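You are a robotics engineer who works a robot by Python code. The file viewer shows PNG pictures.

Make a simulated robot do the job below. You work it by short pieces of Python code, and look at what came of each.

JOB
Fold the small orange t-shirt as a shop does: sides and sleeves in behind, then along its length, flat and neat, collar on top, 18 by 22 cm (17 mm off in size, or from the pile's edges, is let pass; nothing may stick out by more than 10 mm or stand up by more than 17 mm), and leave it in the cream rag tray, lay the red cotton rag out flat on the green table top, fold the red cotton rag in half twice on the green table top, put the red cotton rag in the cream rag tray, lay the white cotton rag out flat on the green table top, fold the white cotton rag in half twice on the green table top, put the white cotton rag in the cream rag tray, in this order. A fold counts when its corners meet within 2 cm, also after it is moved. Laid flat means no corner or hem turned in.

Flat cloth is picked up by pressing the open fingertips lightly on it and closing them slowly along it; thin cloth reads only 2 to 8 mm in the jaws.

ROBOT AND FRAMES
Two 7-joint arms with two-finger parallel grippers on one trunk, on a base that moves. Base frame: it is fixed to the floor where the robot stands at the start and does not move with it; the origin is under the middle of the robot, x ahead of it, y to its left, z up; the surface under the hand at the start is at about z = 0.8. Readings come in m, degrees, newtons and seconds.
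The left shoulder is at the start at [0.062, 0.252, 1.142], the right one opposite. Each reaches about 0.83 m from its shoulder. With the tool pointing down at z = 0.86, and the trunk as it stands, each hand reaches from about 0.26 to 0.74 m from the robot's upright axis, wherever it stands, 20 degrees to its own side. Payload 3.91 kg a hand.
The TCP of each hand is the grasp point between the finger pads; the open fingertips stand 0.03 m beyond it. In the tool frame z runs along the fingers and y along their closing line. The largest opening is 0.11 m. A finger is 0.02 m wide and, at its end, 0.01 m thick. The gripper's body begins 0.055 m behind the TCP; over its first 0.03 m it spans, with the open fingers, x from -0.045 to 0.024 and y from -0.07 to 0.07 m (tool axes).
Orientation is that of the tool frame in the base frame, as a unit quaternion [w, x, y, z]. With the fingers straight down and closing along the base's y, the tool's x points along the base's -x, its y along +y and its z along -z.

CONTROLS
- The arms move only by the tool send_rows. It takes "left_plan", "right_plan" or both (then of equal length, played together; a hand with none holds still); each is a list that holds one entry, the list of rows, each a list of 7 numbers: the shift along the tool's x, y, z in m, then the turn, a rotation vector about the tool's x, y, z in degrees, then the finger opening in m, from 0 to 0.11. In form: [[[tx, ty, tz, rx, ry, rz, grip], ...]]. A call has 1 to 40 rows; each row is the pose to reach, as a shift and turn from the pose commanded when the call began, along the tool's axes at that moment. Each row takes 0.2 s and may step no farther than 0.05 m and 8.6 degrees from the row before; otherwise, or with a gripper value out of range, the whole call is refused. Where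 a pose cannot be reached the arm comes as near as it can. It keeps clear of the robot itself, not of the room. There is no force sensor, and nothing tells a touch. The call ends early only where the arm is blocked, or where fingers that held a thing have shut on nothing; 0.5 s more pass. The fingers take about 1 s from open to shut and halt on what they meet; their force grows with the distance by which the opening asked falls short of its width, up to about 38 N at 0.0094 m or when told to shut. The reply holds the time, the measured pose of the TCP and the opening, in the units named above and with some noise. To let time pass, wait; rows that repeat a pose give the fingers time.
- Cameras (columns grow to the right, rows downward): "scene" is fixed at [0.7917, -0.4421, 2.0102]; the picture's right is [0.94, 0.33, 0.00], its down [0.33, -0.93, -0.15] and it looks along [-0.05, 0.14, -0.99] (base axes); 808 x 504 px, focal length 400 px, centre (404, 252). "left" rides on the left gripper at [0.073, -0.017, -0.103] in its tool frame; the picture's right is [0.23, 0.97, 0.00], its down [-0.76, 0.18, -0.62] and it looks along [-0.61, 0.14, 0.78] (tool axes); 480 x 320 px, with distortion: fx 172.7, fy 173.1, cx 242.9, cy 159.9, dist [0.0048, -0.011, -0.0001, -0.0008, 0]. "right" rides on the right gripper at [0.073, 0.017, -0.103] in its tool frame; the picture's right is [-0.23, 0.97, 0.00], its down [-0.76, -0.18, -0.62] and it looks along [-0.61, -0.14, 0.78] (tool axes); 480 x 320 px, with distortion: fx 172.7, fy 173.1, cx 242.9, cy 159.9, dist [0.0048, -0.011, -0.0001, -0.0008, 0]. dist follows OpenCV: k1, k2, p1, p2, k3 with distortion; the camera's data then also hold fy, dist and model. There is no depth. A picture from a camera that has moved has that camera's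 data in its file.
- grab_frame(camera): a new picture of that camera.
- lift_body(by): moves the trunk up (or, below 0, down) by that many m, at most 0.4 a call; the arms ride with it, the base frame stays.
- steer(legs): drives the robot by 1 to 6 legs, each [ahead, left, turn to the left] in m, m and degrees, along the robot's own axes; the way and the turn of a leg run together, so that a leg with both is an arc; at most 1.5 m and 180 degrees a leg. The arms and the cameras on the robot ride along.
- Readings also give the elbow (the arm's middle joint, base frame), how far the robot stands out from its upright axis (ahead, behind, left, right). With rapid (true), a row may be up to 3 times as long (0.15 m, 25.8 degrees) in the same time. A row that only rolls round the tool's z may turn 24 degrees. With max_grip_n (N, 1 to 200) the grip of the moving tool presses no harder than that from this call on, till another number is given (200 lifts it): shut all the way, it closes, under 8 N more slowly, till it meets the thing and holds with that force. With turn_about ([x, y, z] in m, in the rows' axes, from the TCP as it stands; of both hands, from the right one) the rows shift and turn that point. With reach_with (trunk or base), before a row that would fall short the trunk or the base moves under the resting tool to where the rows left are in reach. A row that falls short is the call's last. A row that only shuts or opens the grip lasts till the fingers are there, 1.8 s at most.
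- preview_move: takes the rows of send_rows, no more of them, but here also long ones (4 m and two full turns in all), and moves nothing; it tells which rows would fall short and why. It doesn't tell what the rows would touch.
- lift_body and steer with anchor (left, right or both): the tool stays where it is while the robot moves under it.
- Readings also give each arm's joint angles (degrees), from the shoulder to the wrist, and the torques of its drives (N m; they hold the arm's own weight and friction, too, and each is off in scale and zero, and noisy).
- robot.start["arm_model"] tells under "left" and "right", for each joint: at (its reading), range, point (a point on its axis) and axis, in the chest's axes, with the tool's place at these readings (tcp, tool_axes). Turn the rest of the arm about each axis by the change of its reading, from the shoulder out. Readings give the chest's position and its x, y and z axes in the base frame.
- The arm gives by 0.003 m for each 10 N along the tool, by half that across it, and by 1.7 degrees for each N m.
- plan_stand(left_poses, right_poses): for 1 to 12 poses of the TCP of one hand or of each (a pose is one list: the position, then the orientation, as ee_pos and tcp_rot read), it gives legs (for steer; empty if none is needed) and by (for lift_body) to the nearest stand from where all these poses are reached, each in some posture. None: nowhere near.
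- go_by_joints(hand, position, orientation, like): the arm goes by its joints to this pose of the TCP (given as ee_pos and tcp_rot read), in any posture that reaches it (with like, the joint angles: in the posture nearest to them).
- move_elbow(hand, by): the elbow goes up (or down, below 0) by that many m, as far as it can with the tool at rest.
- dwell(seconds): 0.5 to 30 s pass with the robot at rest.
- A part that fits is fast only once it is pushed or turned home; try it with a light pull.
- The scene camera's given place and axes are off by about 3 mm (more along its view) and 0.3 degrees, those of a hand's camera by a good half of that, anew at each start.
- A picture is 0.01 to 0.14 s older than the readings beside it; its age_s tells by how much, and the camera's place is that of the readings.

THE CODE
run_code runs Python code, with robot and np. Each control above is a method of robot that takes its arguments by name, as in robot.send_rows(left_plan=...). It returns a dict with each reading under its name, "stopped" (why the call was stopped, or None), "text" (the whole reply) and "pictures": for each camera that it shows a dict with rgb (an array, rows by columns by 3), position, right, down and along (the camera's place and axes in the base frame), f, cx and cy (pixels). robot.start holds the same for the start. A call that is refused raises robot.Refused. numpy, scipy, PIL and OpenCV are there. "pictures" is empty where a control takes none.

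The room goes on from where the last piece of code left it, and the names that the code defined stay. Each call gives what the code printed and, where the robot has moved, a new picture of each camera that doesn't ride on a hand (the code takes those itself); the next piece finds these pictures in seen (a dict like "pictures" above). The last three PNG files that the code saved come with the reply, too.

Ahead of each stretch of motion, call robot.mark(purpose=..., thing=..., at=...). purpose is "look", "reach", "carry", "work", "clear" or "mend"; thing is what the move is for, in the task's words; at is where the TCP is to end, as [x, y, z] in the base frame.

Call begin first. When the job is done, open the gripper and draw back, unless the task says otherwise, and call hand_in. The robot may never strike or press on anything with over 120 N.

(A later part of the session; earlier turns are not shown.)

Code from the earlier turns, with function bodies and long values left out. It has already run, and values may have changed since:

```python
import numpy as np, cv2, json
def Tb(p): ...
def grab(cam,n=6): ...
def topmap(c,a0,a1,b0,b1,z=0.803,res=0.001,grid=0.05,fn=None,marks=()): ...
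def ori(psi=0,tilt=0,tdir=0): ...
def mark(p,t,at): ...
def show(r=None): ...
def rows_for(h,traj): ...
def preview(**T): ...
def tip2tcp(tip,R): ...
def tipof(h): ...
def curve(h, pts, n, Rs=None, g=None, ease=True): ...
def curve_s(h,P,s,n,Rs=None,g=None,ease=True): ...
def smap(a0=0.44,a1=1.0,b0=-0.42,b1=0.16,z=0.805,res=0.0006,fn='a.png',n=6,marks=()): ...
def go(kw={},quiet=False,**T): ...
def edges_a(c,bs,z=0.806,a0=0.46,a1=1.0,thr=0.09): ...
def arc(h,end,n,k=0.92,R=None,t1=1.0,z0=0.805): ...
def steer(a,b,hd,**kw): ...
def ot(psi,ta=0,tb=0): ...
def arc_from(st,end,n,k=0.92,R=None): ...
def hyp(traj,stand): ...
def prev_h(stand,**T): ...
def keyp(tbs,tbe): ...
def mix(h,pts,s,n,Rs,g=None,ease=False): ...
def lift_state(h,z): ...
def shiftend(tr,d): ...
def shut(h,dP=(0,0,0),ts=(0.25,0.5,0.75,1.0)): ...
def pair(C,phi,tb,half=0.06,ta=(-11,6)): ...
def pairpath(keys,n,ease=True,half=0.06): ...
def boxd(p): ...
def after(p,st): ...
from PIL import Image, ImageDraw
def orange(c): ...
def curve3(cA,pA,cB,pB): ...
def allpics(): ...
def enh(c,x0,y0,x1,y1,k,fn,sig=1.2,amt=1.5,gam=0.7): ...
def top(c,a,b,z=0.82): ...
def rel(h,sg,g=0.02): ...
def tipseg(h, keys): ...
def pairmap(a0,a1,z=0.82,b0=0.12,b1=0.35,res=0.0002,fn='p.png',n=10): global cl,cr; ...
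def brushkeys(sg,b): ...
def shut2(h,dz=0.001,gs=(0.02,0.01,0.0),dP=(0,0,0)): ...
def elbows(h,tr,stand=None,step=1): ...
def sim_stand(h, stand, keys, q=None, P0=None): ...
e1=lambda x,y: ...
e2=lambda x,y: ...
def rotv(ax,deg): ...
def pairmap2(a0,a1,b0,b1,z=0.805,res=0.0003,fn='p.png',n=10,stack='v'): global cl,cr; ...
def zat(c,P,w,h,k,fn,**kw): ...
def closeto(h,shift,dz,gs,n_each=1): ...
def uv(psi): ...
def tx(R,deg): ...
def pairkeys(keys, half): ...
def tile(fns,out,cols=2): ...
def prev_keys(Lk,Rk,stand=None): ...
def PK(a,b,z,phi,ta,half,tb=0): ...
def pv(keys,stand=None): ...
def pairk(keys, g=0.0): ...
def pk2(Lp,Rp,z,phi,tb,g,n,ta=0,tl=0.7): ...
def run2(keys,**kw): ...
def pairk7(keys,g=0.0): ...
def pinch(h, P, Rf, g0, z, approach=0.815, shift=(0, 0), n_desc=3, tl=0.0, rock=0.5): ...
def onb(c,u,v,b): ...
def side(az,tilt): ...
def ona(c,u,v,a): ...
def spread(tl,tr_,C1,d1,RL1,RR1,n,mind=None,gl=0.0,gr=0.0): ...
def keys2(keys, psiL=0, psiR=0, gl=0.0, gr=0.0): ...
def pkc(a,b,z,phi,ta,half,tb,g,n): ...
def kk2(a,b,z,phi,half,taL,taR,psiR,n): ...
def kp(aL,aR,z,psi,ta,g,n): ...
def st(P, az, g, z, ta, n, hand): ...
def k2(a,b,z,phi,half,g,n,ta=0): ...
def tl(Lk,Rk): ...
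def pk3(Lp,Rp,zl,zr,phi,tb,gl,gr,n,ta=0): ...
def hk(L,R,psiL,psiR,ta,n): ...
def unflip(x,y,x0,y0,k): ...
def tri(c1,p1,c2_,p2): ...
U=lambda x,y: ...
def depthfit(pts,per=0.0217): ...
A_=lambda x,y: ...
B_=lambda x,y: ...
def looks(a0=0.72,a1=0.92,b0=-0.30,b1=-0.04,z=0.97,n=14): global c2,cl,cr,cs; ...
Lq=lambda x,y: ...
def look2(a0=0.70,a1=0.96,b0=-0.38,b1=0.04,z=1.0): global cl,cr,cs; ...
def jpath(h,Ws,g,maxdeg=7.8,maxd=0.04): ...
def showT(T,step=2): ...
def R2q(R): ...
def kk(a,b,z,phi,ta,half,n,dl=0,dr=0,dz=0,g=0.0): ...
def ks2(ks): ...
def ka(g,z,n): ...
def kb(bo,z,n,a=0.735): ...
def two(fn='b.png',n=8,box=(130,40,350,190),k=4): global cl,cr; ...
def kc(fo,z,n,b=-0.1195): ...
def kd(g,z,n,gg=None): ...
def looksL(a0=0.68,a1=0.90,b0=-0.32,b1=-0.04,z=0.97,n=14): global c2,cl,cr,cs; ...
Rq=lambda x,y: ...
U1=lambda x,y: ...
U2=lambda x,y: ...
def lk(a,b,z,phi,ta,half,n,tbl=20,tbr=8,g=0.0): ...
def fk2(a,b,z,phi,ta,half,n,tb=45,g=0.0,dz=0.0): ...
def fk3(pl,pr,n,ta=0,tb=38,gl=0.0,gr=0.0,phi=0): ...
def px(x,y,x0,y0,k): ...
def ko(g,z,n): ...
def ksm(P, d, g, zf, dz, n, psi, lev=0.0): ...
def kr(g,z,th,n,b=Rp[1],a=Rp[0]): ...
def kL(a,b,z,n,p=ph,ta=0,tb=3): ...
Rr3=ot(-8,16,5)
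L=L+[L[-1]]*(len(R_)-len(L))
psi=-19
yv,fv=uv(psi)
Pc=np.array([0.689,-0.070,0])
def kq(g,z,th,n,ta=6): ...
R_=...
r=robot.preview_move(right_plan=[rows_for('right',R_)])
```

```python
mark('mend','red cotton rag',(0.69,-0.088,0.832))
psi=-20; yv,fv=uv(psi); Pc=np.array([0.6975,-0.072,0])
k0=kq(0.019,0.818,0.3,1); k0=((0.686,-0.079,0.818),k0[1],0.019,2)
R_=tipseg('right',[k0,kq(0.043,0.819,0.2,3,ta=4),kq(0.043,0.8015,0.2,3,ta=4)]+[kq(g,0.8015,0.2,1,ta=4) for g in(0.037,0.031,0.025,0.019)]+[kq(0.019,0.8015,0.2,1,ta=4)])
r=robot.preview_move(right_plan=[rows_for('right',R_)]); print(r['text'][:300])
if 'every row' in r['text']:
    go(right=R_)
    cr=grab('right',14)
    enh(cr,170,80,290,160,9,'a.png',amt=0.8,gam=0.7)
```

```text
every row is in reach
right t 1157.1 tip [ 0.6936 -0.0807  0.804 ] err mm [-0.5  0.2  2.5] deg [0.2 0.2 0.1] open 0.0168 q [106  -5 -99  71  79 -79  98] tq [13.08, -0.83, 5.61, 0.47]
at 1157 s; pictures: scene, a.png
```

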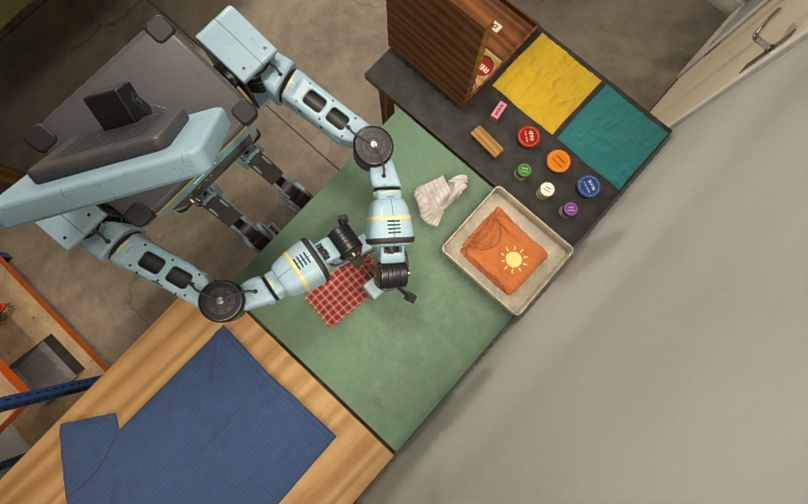

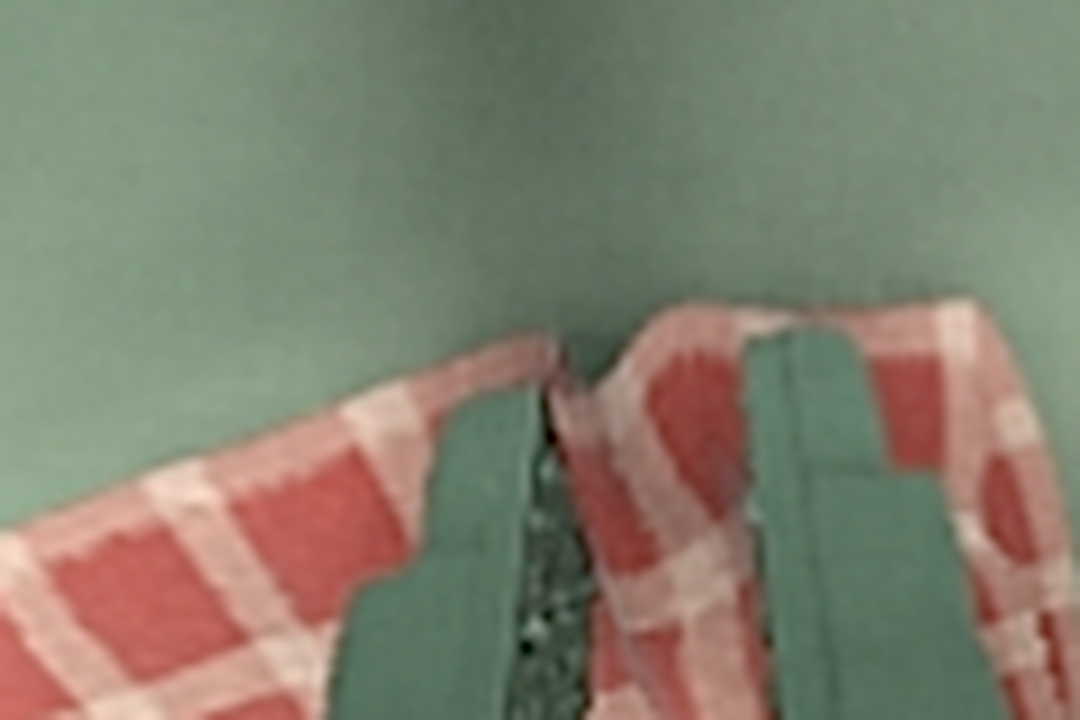

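```python
R_=tipseg('right',[kq(0.012,0.8015,0.2,1,ta=4),kq(0.0,0.8015,0.2,1,ta=4),kq(0.0,0.8015,0.2,1,ta=3.4),kq(0.0,0.8015,0.2,1,ta=2.8),kq(0.0,0.8015,0.2,2,ta=2.2)])
go(right=R_)
cr=grab('right',14); cl=grab('left',14)
enh(cr,170,80,310,170,8,'a.png',amt=0.8,gam=0.7)
enh(cl,150,70,320,180,7,'b.png',amt=0.9,gam=0.75)
```

```text
right t 1158.5 tip [ 0.6914 -0.088   0.8038] err mm [-0.1  0.2  2.3] deg [-0.1  0.1  0.3] open 0.0026 q [106  -3 -98  72  80 -80  97] tq [13.07, -1.89, 5.8, -0.27]
at 1158 s; pictures: scene, a.png, b.png
```

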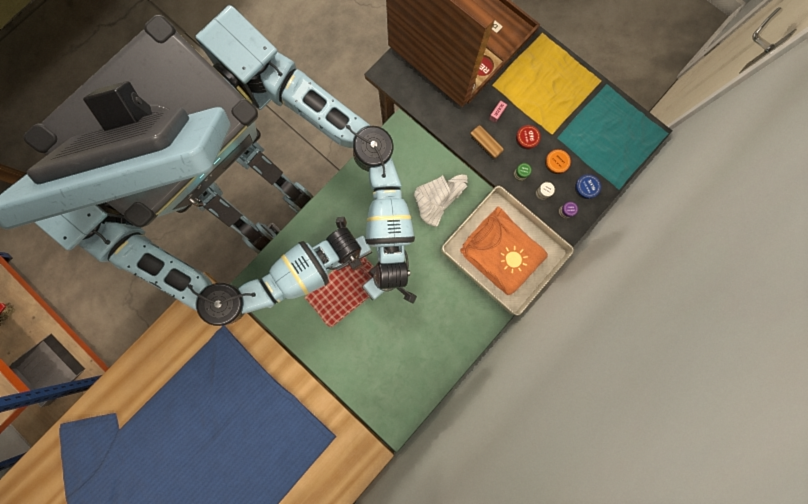

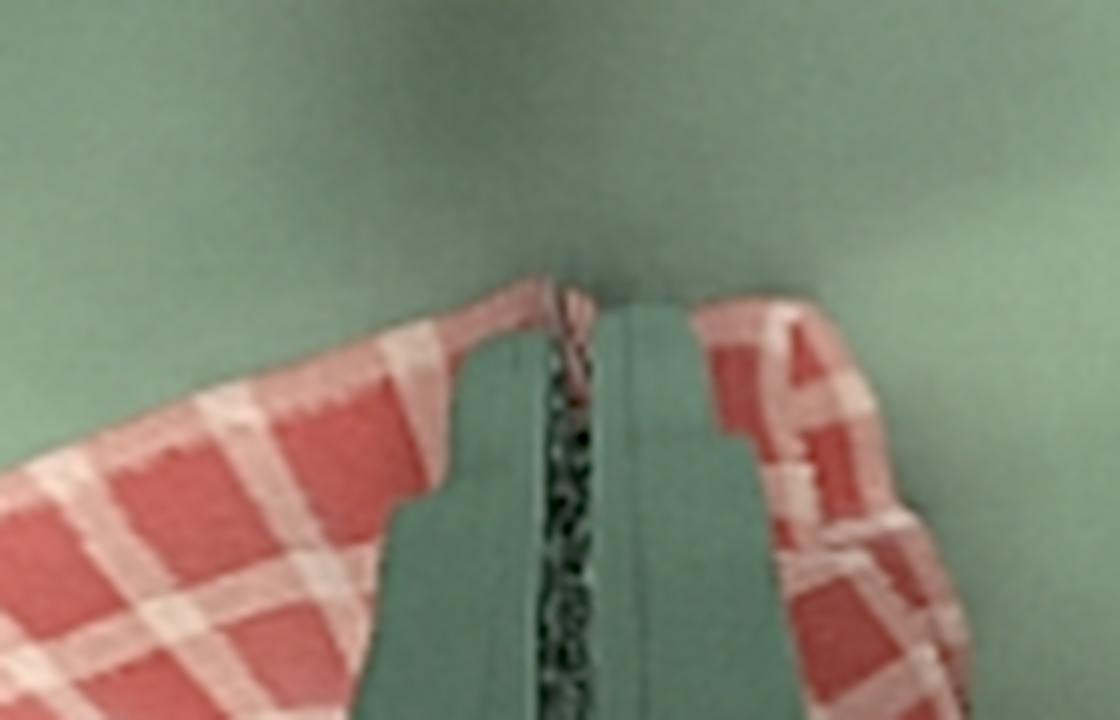

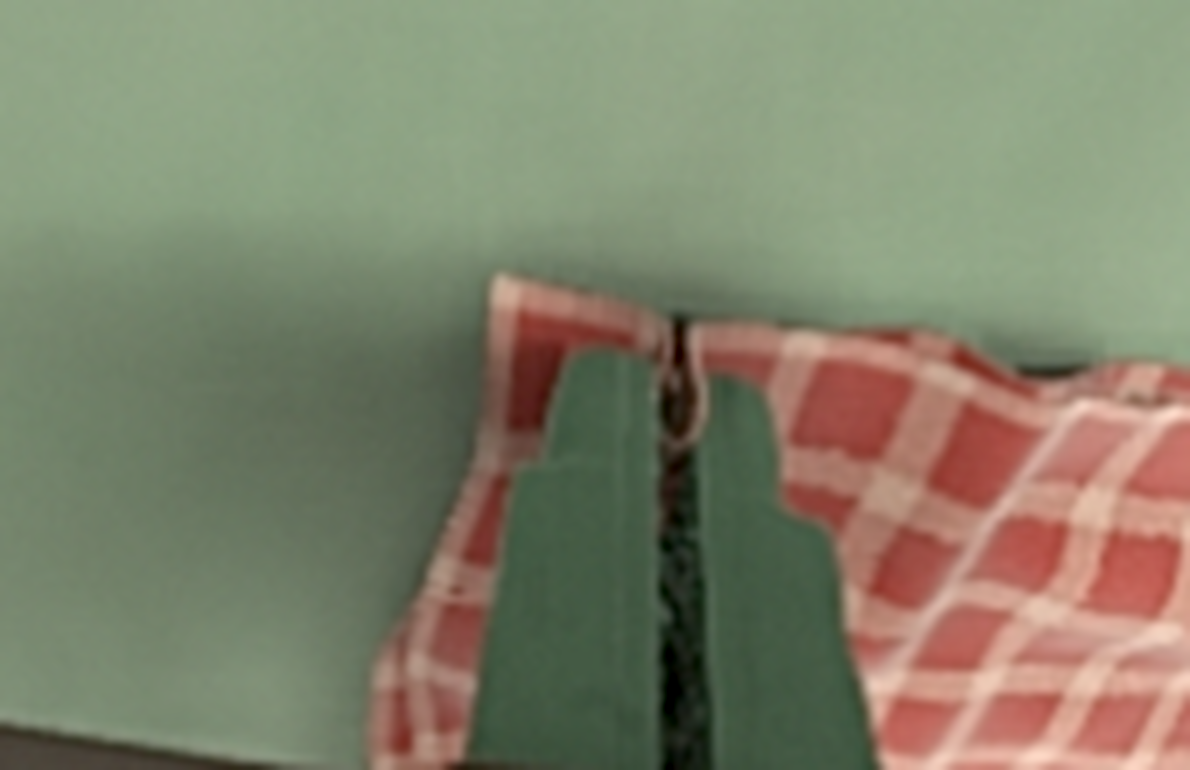

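```python
hf=0.0528
def kp(a,b,z,phi,ta,n,tb=5,g=0.0,half=None): return pkc(a,b,z,phi,ta,half or hf,tb,g,n)
ks=[kp(0.738,-0.09,0.825,-97,6,2),kp(0.715,-0.06,0.85,-92,-12,4),kp(0.69,-0.03,0.852,-86,-36,5)]
L,R_=ks2(ks)
r=robot.preview_move(left_plan=[rows_for('left',L)],right_plan=[rows_for('right',R_)]); print(r['text'][:300])
if 'every row' in r['text']:
    mark('mend','red cotton rag',(0.74,-0.045,0.876))
    go(left=L,right=R_)
    cr=grab('right',14); cl=grab('left',30); cs=grab('scene',8)
    enh(cr,150,70,330,180,6,'a.png',amt=0.8,gam=0.7)
    enh(cl,180,70,300,170,9,'b.png',amt=0.9,gam=0.75)
```

```text
every row is in reach
left t 1161.2 tip [ 0.7421 -0.0259  0.8521] err mm [-0.4  0.4  0. ] deg [0.1 0.3 0.1] open 0.0026 q [ 114    4 -111   64   86 -106 -115] tq [22.75, 1.44, 6.01, -1.18]
right t 1161.2 tip [ 0.6377 -0.0342  0.8527] err mm [ 0.3 -0.5  0.7] deg [-0.  -0.1 -0. ] open 0.0024 q [ 99  13 -91  99  72 -52  84] tq [12.44, -2.02, 7.65, 2.75]
at 1162 s; pictures: scene, a.png, b.png
```

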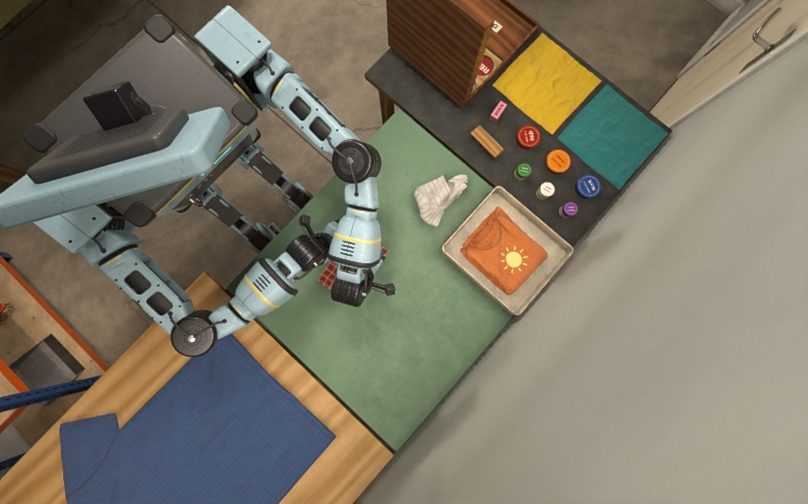

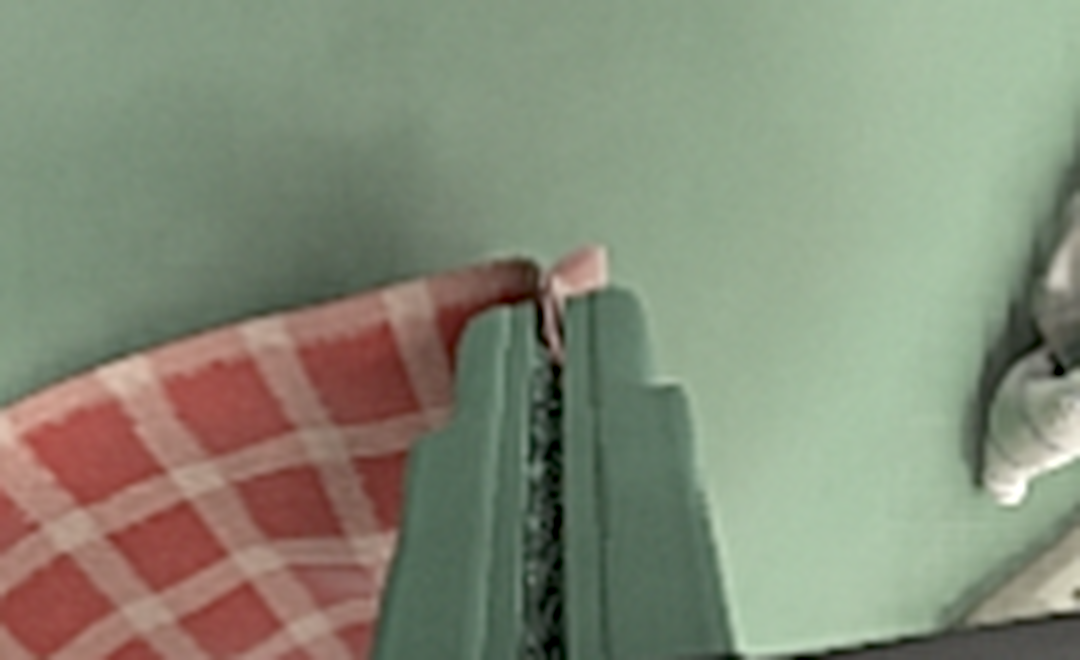

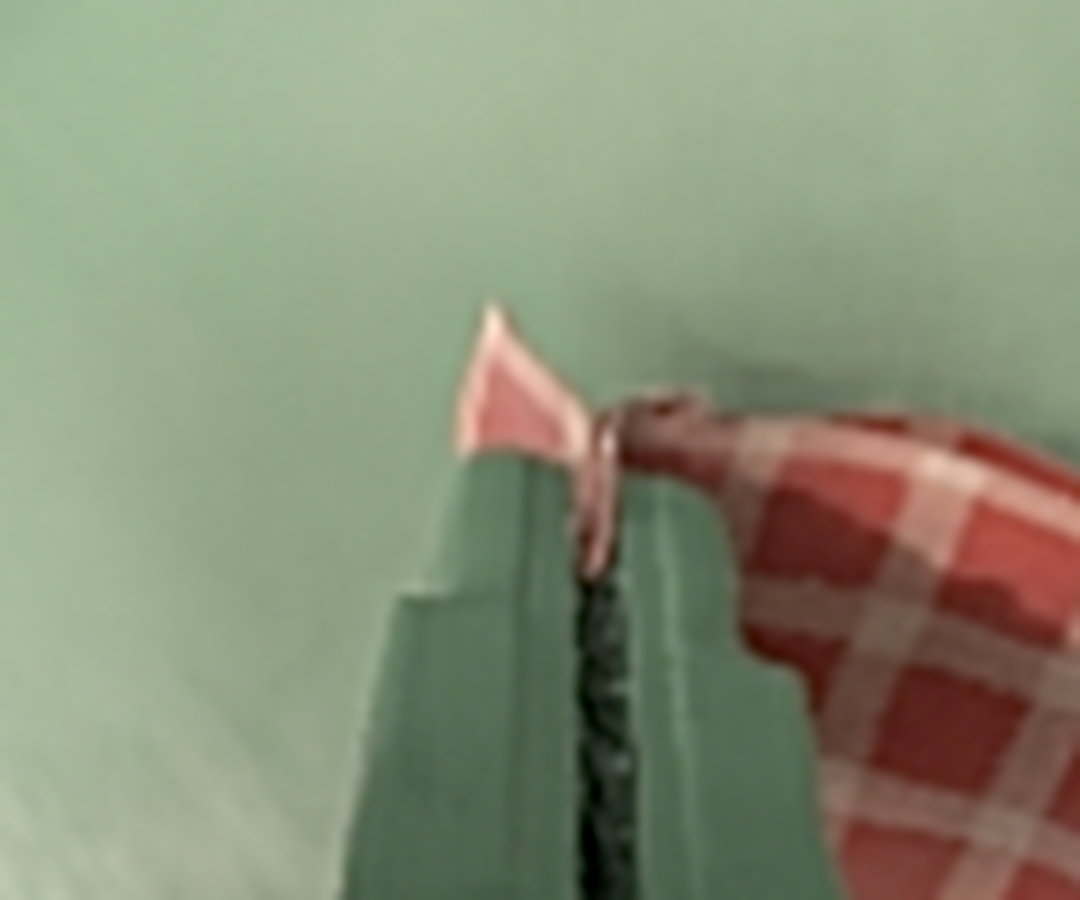

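```python
cl=grab('left',80)
enh(cl,225,98,290,140,18,'b.png',amt=1.2,gam=0.6)
Image.fromarray(cl['rgb']).resize((1200,800),Image.BICUBIC).save('a.png')
```

```text
at 1162 s; pictures: b.png, a.png
```

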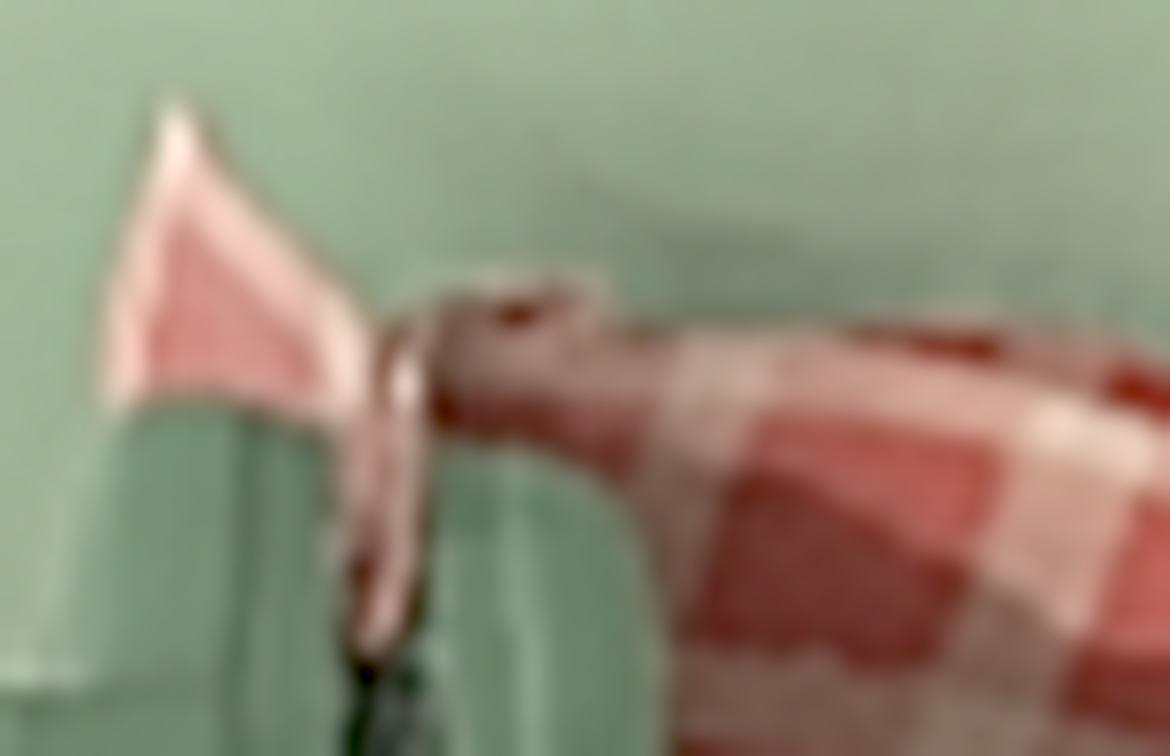

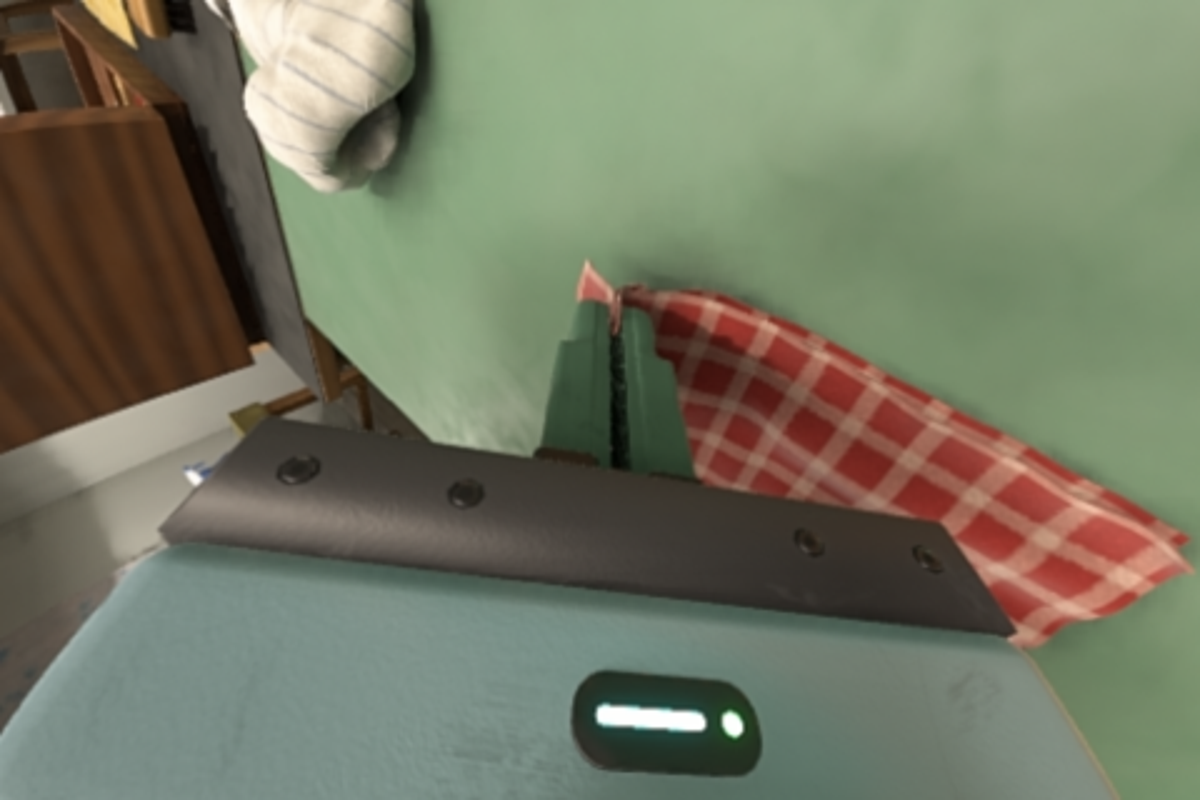

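```python
mark('mend','red cotton rag',(0.742,-0.065,0.845))
ks=[kp(0.69,-0.024,0.842,-86,-42,2),kp(0.69,-0.032,0.832,-86,-42,2),kp(0.691,-0.046,0.822,-86,-40,3)]
L,R_=ks2(ks)
r=robot.preview_move(left_plan=[rows_for('left',L)],right_plan=[rows_for('right',R_)]); print(r['text'][:300])
if 'every row' in r['text']:
    go(left=L,right=R_)
    cr=grab('right',14); cl=grab('left',40)
    enh(cr,150,70,330,180,6,'a.png',amt=0.8,gam=0.7)
    enh(cl,195,88,300,160,11,'b.png',amt=1.0,gam=0.65)
```

```text
every row is in reach
left t 1163.4 tip [ 0.7434 -0.0428  0.8222] err mm [-0.1 -0.5  0.1] deg [0.2 0.1 0.1] open 0.0026 q [ 110   -3 -115   54   86 -106 -117] tq [22.22, 0.86, 4.93, -1.78]
right t 1163.4 tip [ 0.6387 -0.0496  0.8226] err mm [ 0.5 -0.1  0.5] deg [ 0.3  0.2 -0.1] open 0.0024 q [ 95  17 -92  99  72 -45  80] tq [12.38, -3.27, 7.16, 2.59]
at 1163 s; pictures: scene, a.png, b.png
```

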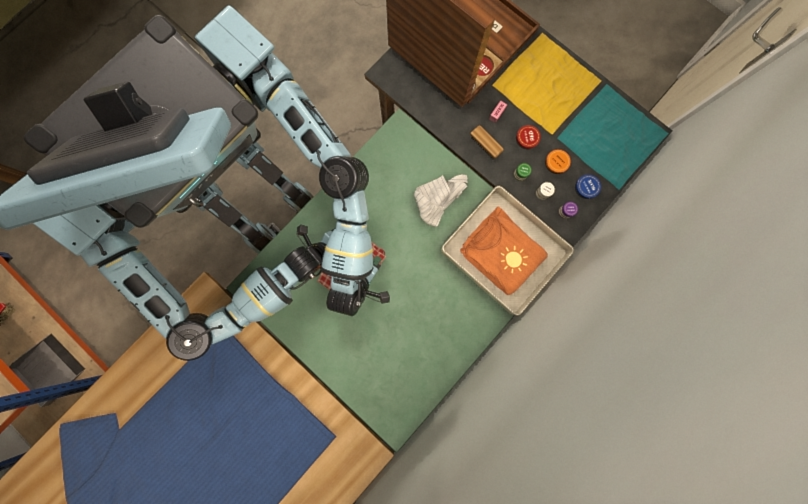

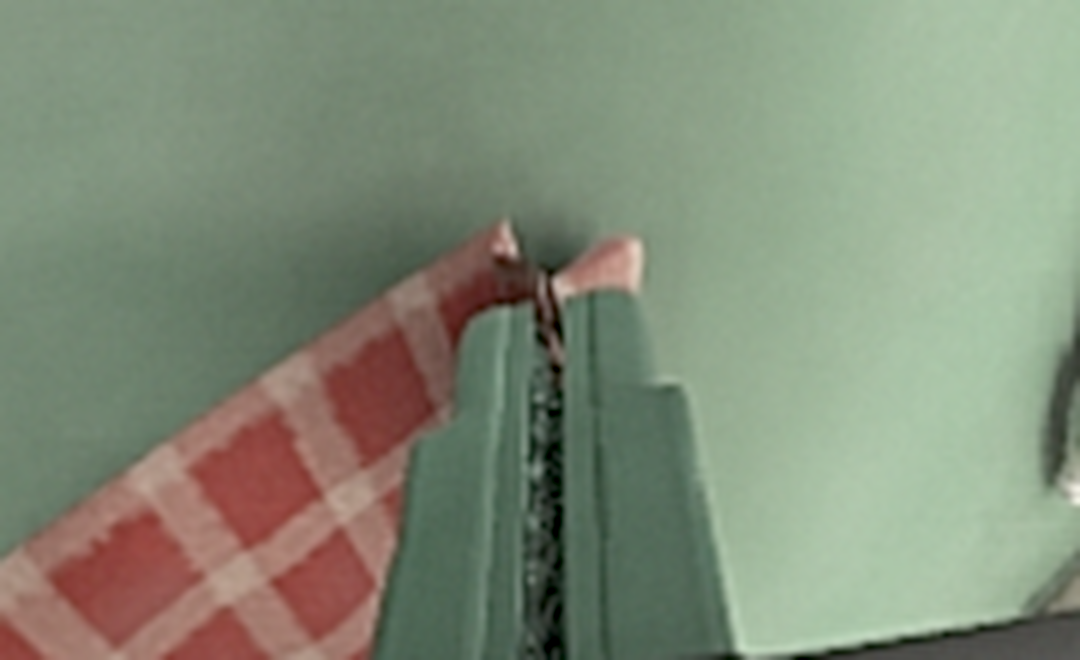

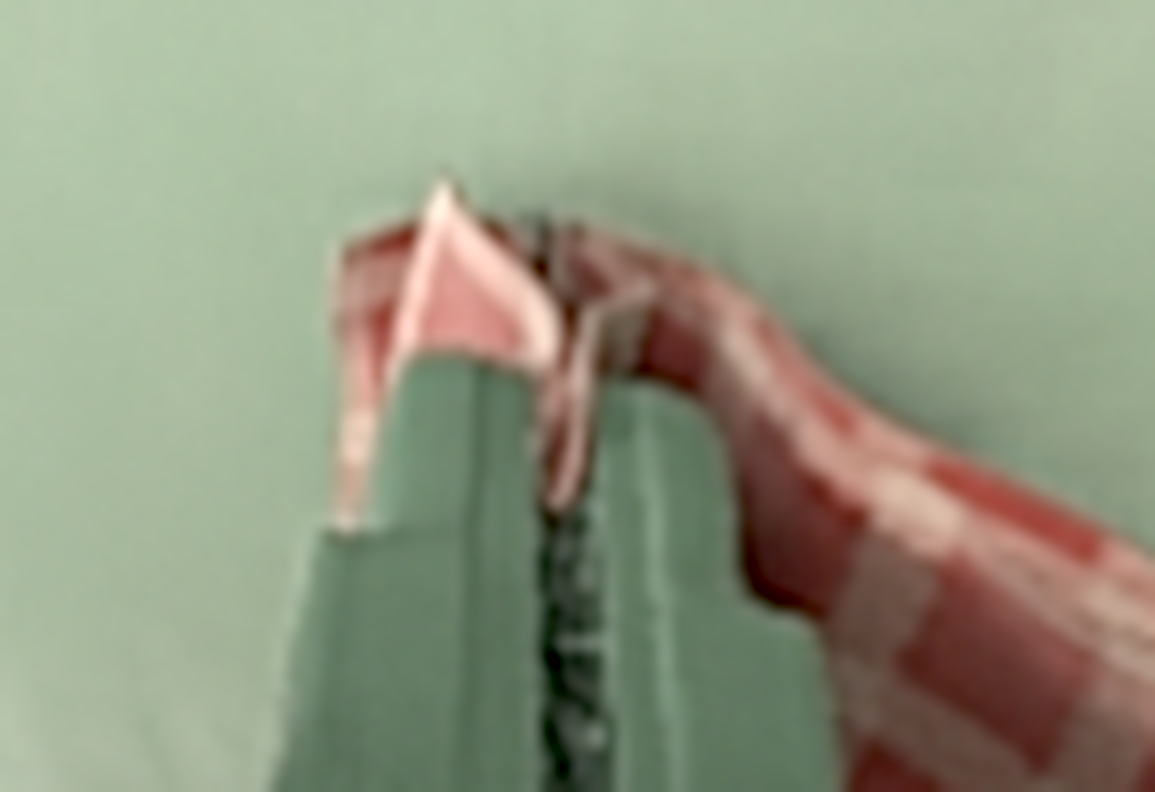

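```python
mark('mend','red cotton rag',(0.742,-0.04,0.836))
ks=[kp(0.691,-0.046,0.815,-86,-20,3),kp(0.691,-0.044,0.808,-86,0,3),kp(0.691,-0.040,0.8062,-86,8,2),kp(0.691,-0.036,0.8085,-86,24,3)]
L,R_=ks2(ks)
r=robot.preview_move(left_plan=[rows_for('left',L)],right_plan=[rows_for('right',R_)]); print(r['text'][:300])
if 'every row' not in r['text']:
    ks=ks[:3]+[kp(0.691,-0.038,0.807,-86,14,2)]; L,R_=ks2(ks)
    r=robot.preview_move(left_plan=[rows_for('left',L)],right_plan=[rows_for('right',R_)]); print(r['text'][:300])
if 'every row' in r['text']:
    go(left=L,right=R_)
    cr=grab('right',14); cl=grab('left',30)
    enh(cr,130,70,330,180,6,'a.png',amt=0.8,gam=0.7)
    enh(cl,180,80,330,170,8,'b.png',amt=1.0,gam=0.7)
    cs=smap(0.60,0.80,-0.28,0.04,z=0.806,res=0.0003,fn='c.png',n=10)
```

```text
right hand would fall short: row 10, 11 (row 10: the arm would meet the robot's body; short by 0.006 m and 7.0 degrees; no clear posture reaches the last pose from here; it does with the base 0.071 m ahead and 0.071 to the left; it does with the tool turned by [14.0, -25.0, 10.0] degrees about the b
every row is in reach
left t 1166.3 tip [ 0.7438 -0.0354  0.8105] err mm [-0.  -1.2  3.5] deg [ 0.3 -0.2  0.3] open 0.0029 q [ 105   32  -94   84   94  -71 -127] tq [17.07, 2.91, 5.98, 0.1]
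right t 1166.3 tip [ 0.6388 -0.0423  0.8074] err mm [ 0.4 -0.7  0.4] deg [ 0.2 -0.   0. ] open 0.0024 q [100 -18 -95  66  69 -97  80] tq [12.63, -4.4, 6.32, 1.3]
at 1166 s; pictures: scene, a.png, b.png, c.png
```

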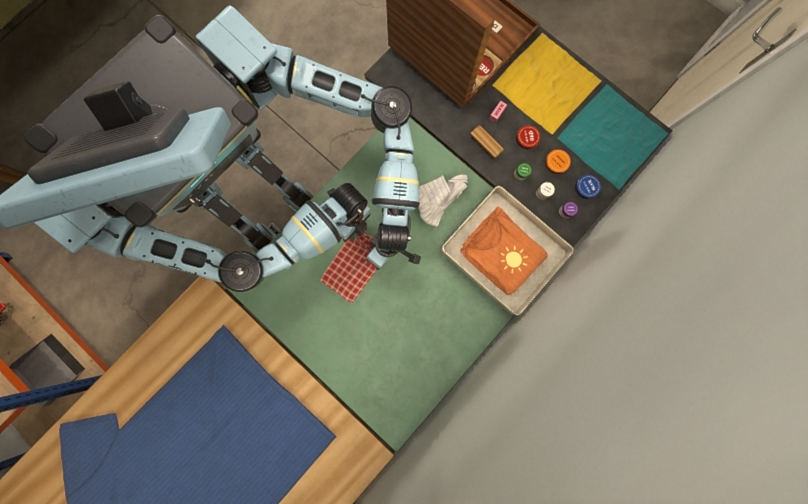

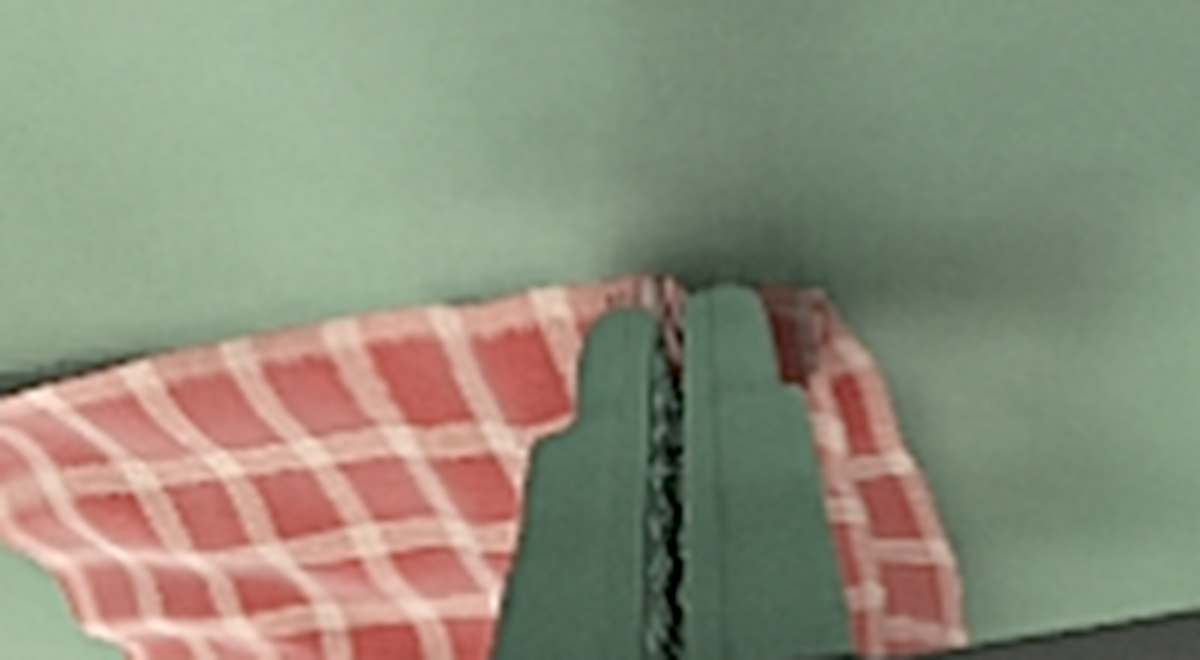

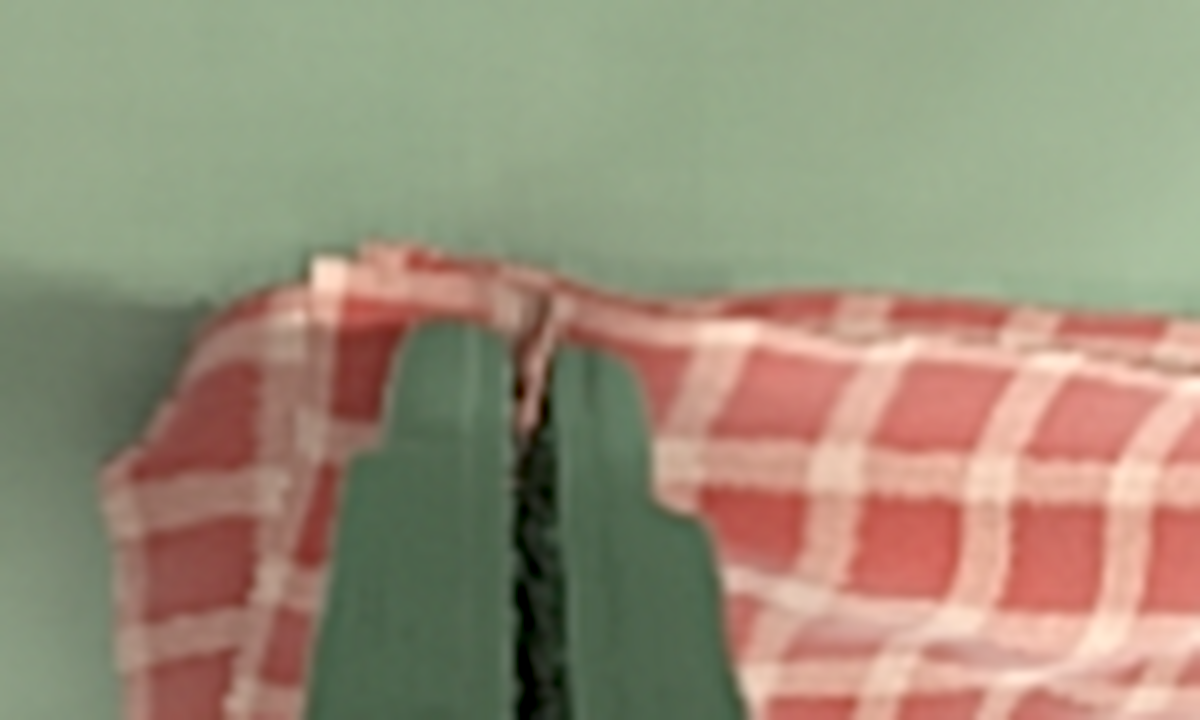

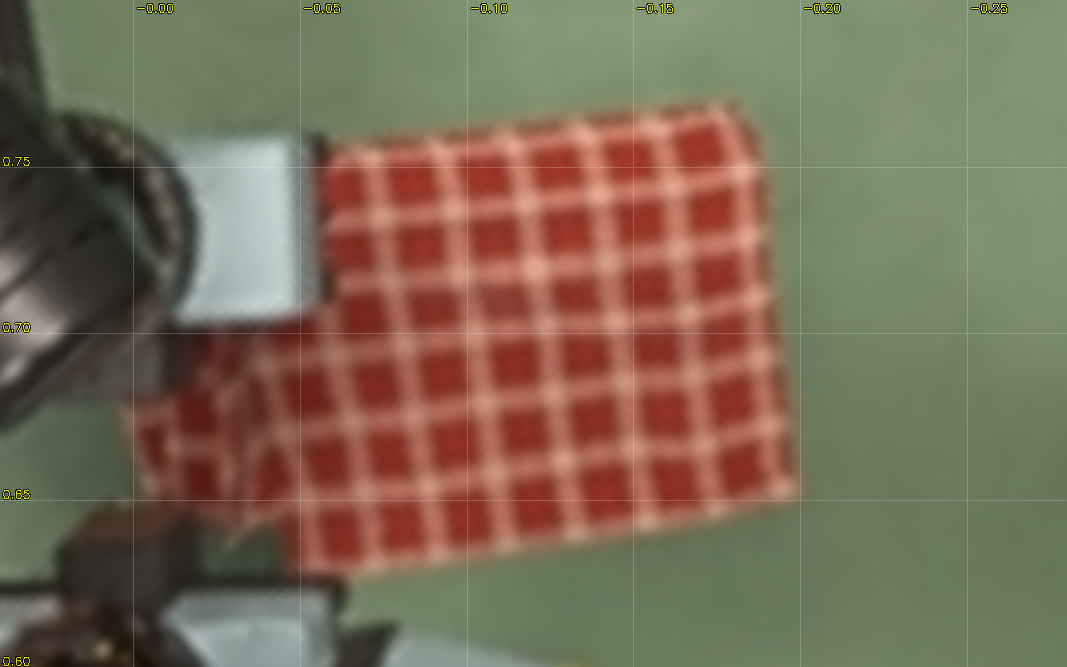

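```python
import time
show()
```

```text
t 1166.3 stopped None base [ 0.2   -0.167  0.1  ] chest [ 0.243 -0.169  1.155]
  left [ 0.7458 -0.0285  0.8396] z [-0.07 -0.23 -0.97] x [ 1.    0.05 -0.08] open 0.0029 q [104.9, 32.5, -94.4, 84.1, 93.5, -70.8, -126.7] elb [0.55 0.24 1.09]
  right [ 0.6356 -0.0354  0.8364] z [ 0.1  -0.23 -0.97] x [-0.99 -0.09 -0.09] open 0.0024 q [100.0, -17.6, -94.7, 65.5, 68.8, -96.7, 79.7] elb [ 0.56 -0.29  1.06]
at 1166 s; pictures: none, as the robot has not moved
```

```python
cs=smap(0.50,0.90,-0.30,0.12,z=0.805,res=0.0005,fn='a.png',n=8)
two(box=(100,20,400,220),k=3)
print(hf)
```

```text
0.0528
at 1166 s; pictures: a.png, b.png
```

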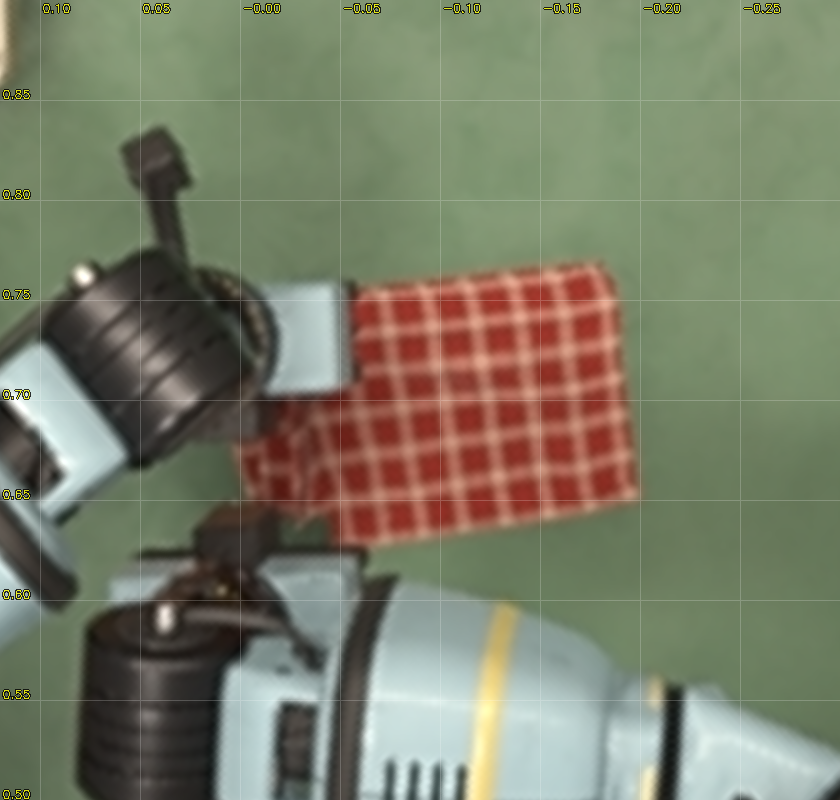

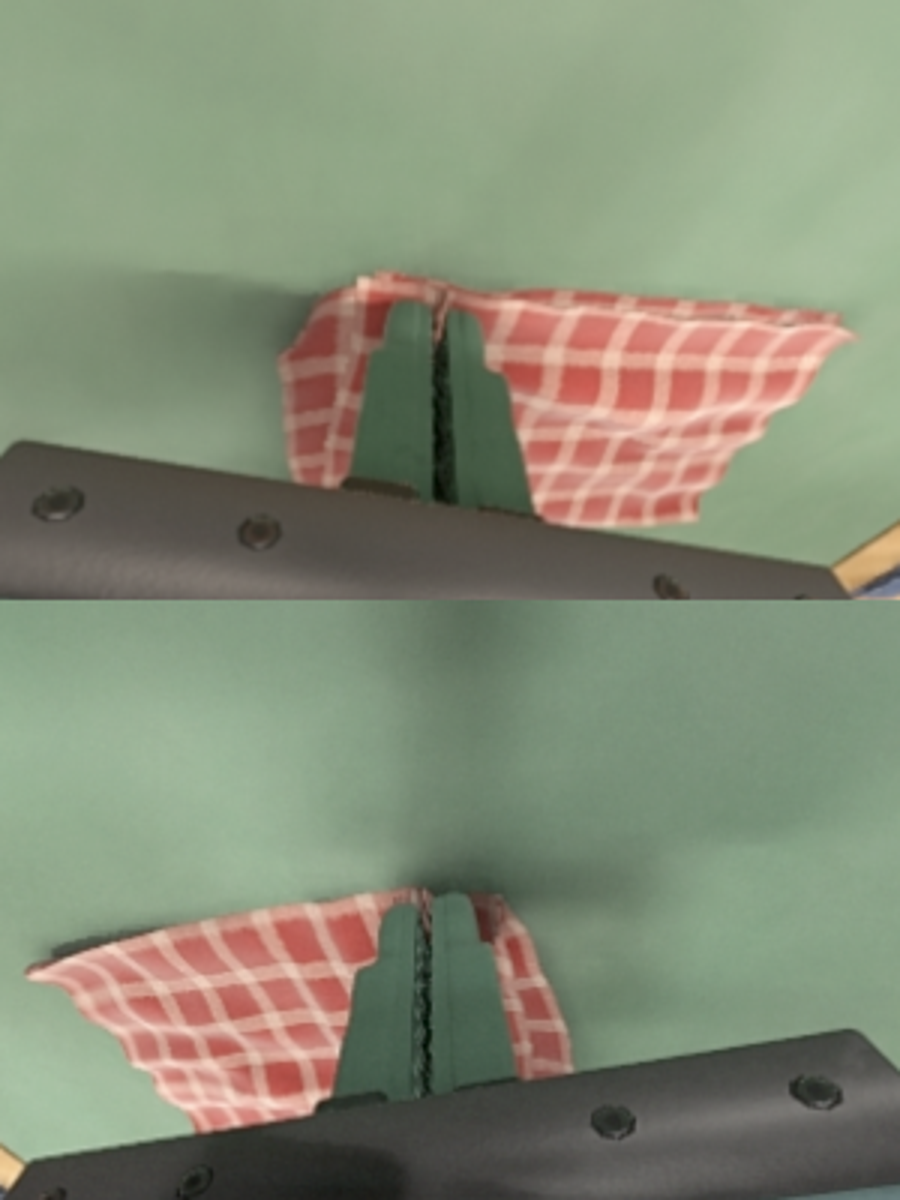

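```python
mark('work','red cotton rag: second fold',(0.69,-0.06,0.86))
keys=[kp(0.690,-0.043,0.822,-86,12,2),kp(0.689,-0.055,0.852,-86,6,3)]
run2(keys)
time.sleep(1.0)
cs=smap(0.55,0.85,-0.25,0.10,z=0.83,res=0.0005,fn='a.png',n=8)
two(box=(100,20,400,220),k=3)
```

```text
left t 1167.8 tip [ 0.7407 -0.051   0.8519] err mm [-1.1  0.3 -0.1] deg [-0.  -0.2  0.3] open 0.0029 q [ 112   28  -96   85   94  -79 -120] tq [21.35, 1.39, 8.47, 0.37]
right t 1167.8 tip [ 0.6358 -0.0596  0.8527] err mm [-0.6 -1.   0.7] deg [ 0.1 -0.2 -0.2] open 0.0024 q [102  -8 -88  81  70 -97  84] tq [12.88, -3.37, 7.68, 1.21]
at 1168 s; pictures: scene, a.png, b.png
```

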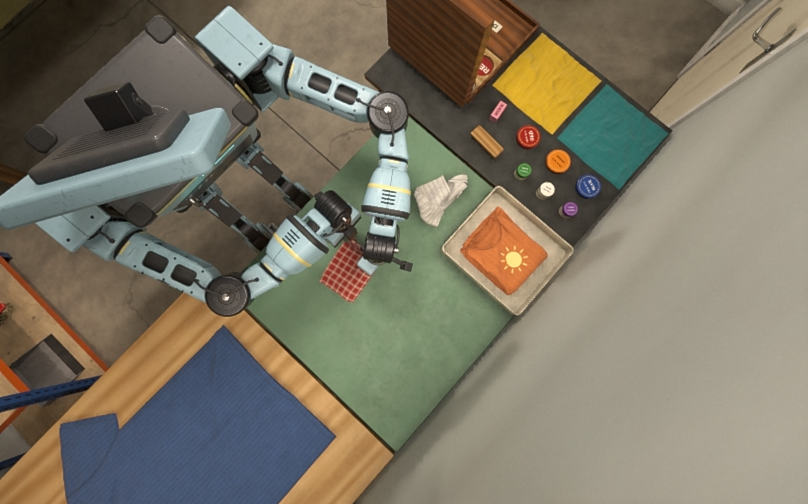

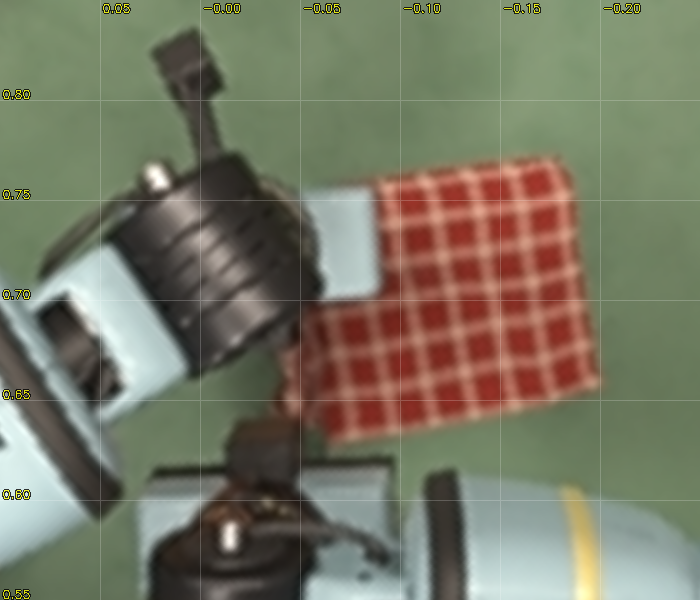

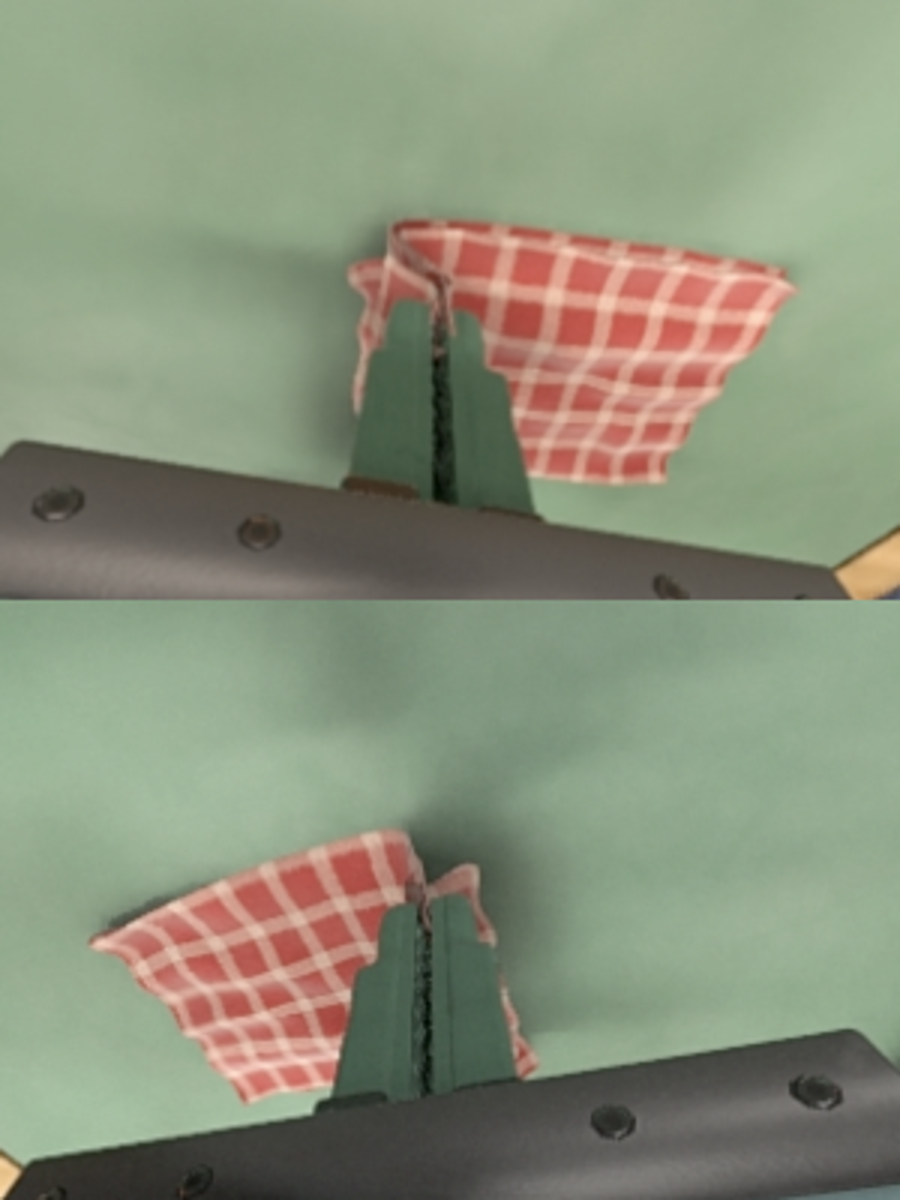

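```python
cl=grab('left',12); cr=grab('right',12)
enh(cl,195,75,285,175,9,'a.png')
enh(cr,215,80,305,190,8,'b.png')
print(Tb(cl['position']),Tb(cr['position']))
```

```text
[ 0.8221 -0.0175  0.9763] [ 0.5509 -0.0354  0.9758]
at 1168 s; pictures: a.png, b.png
```

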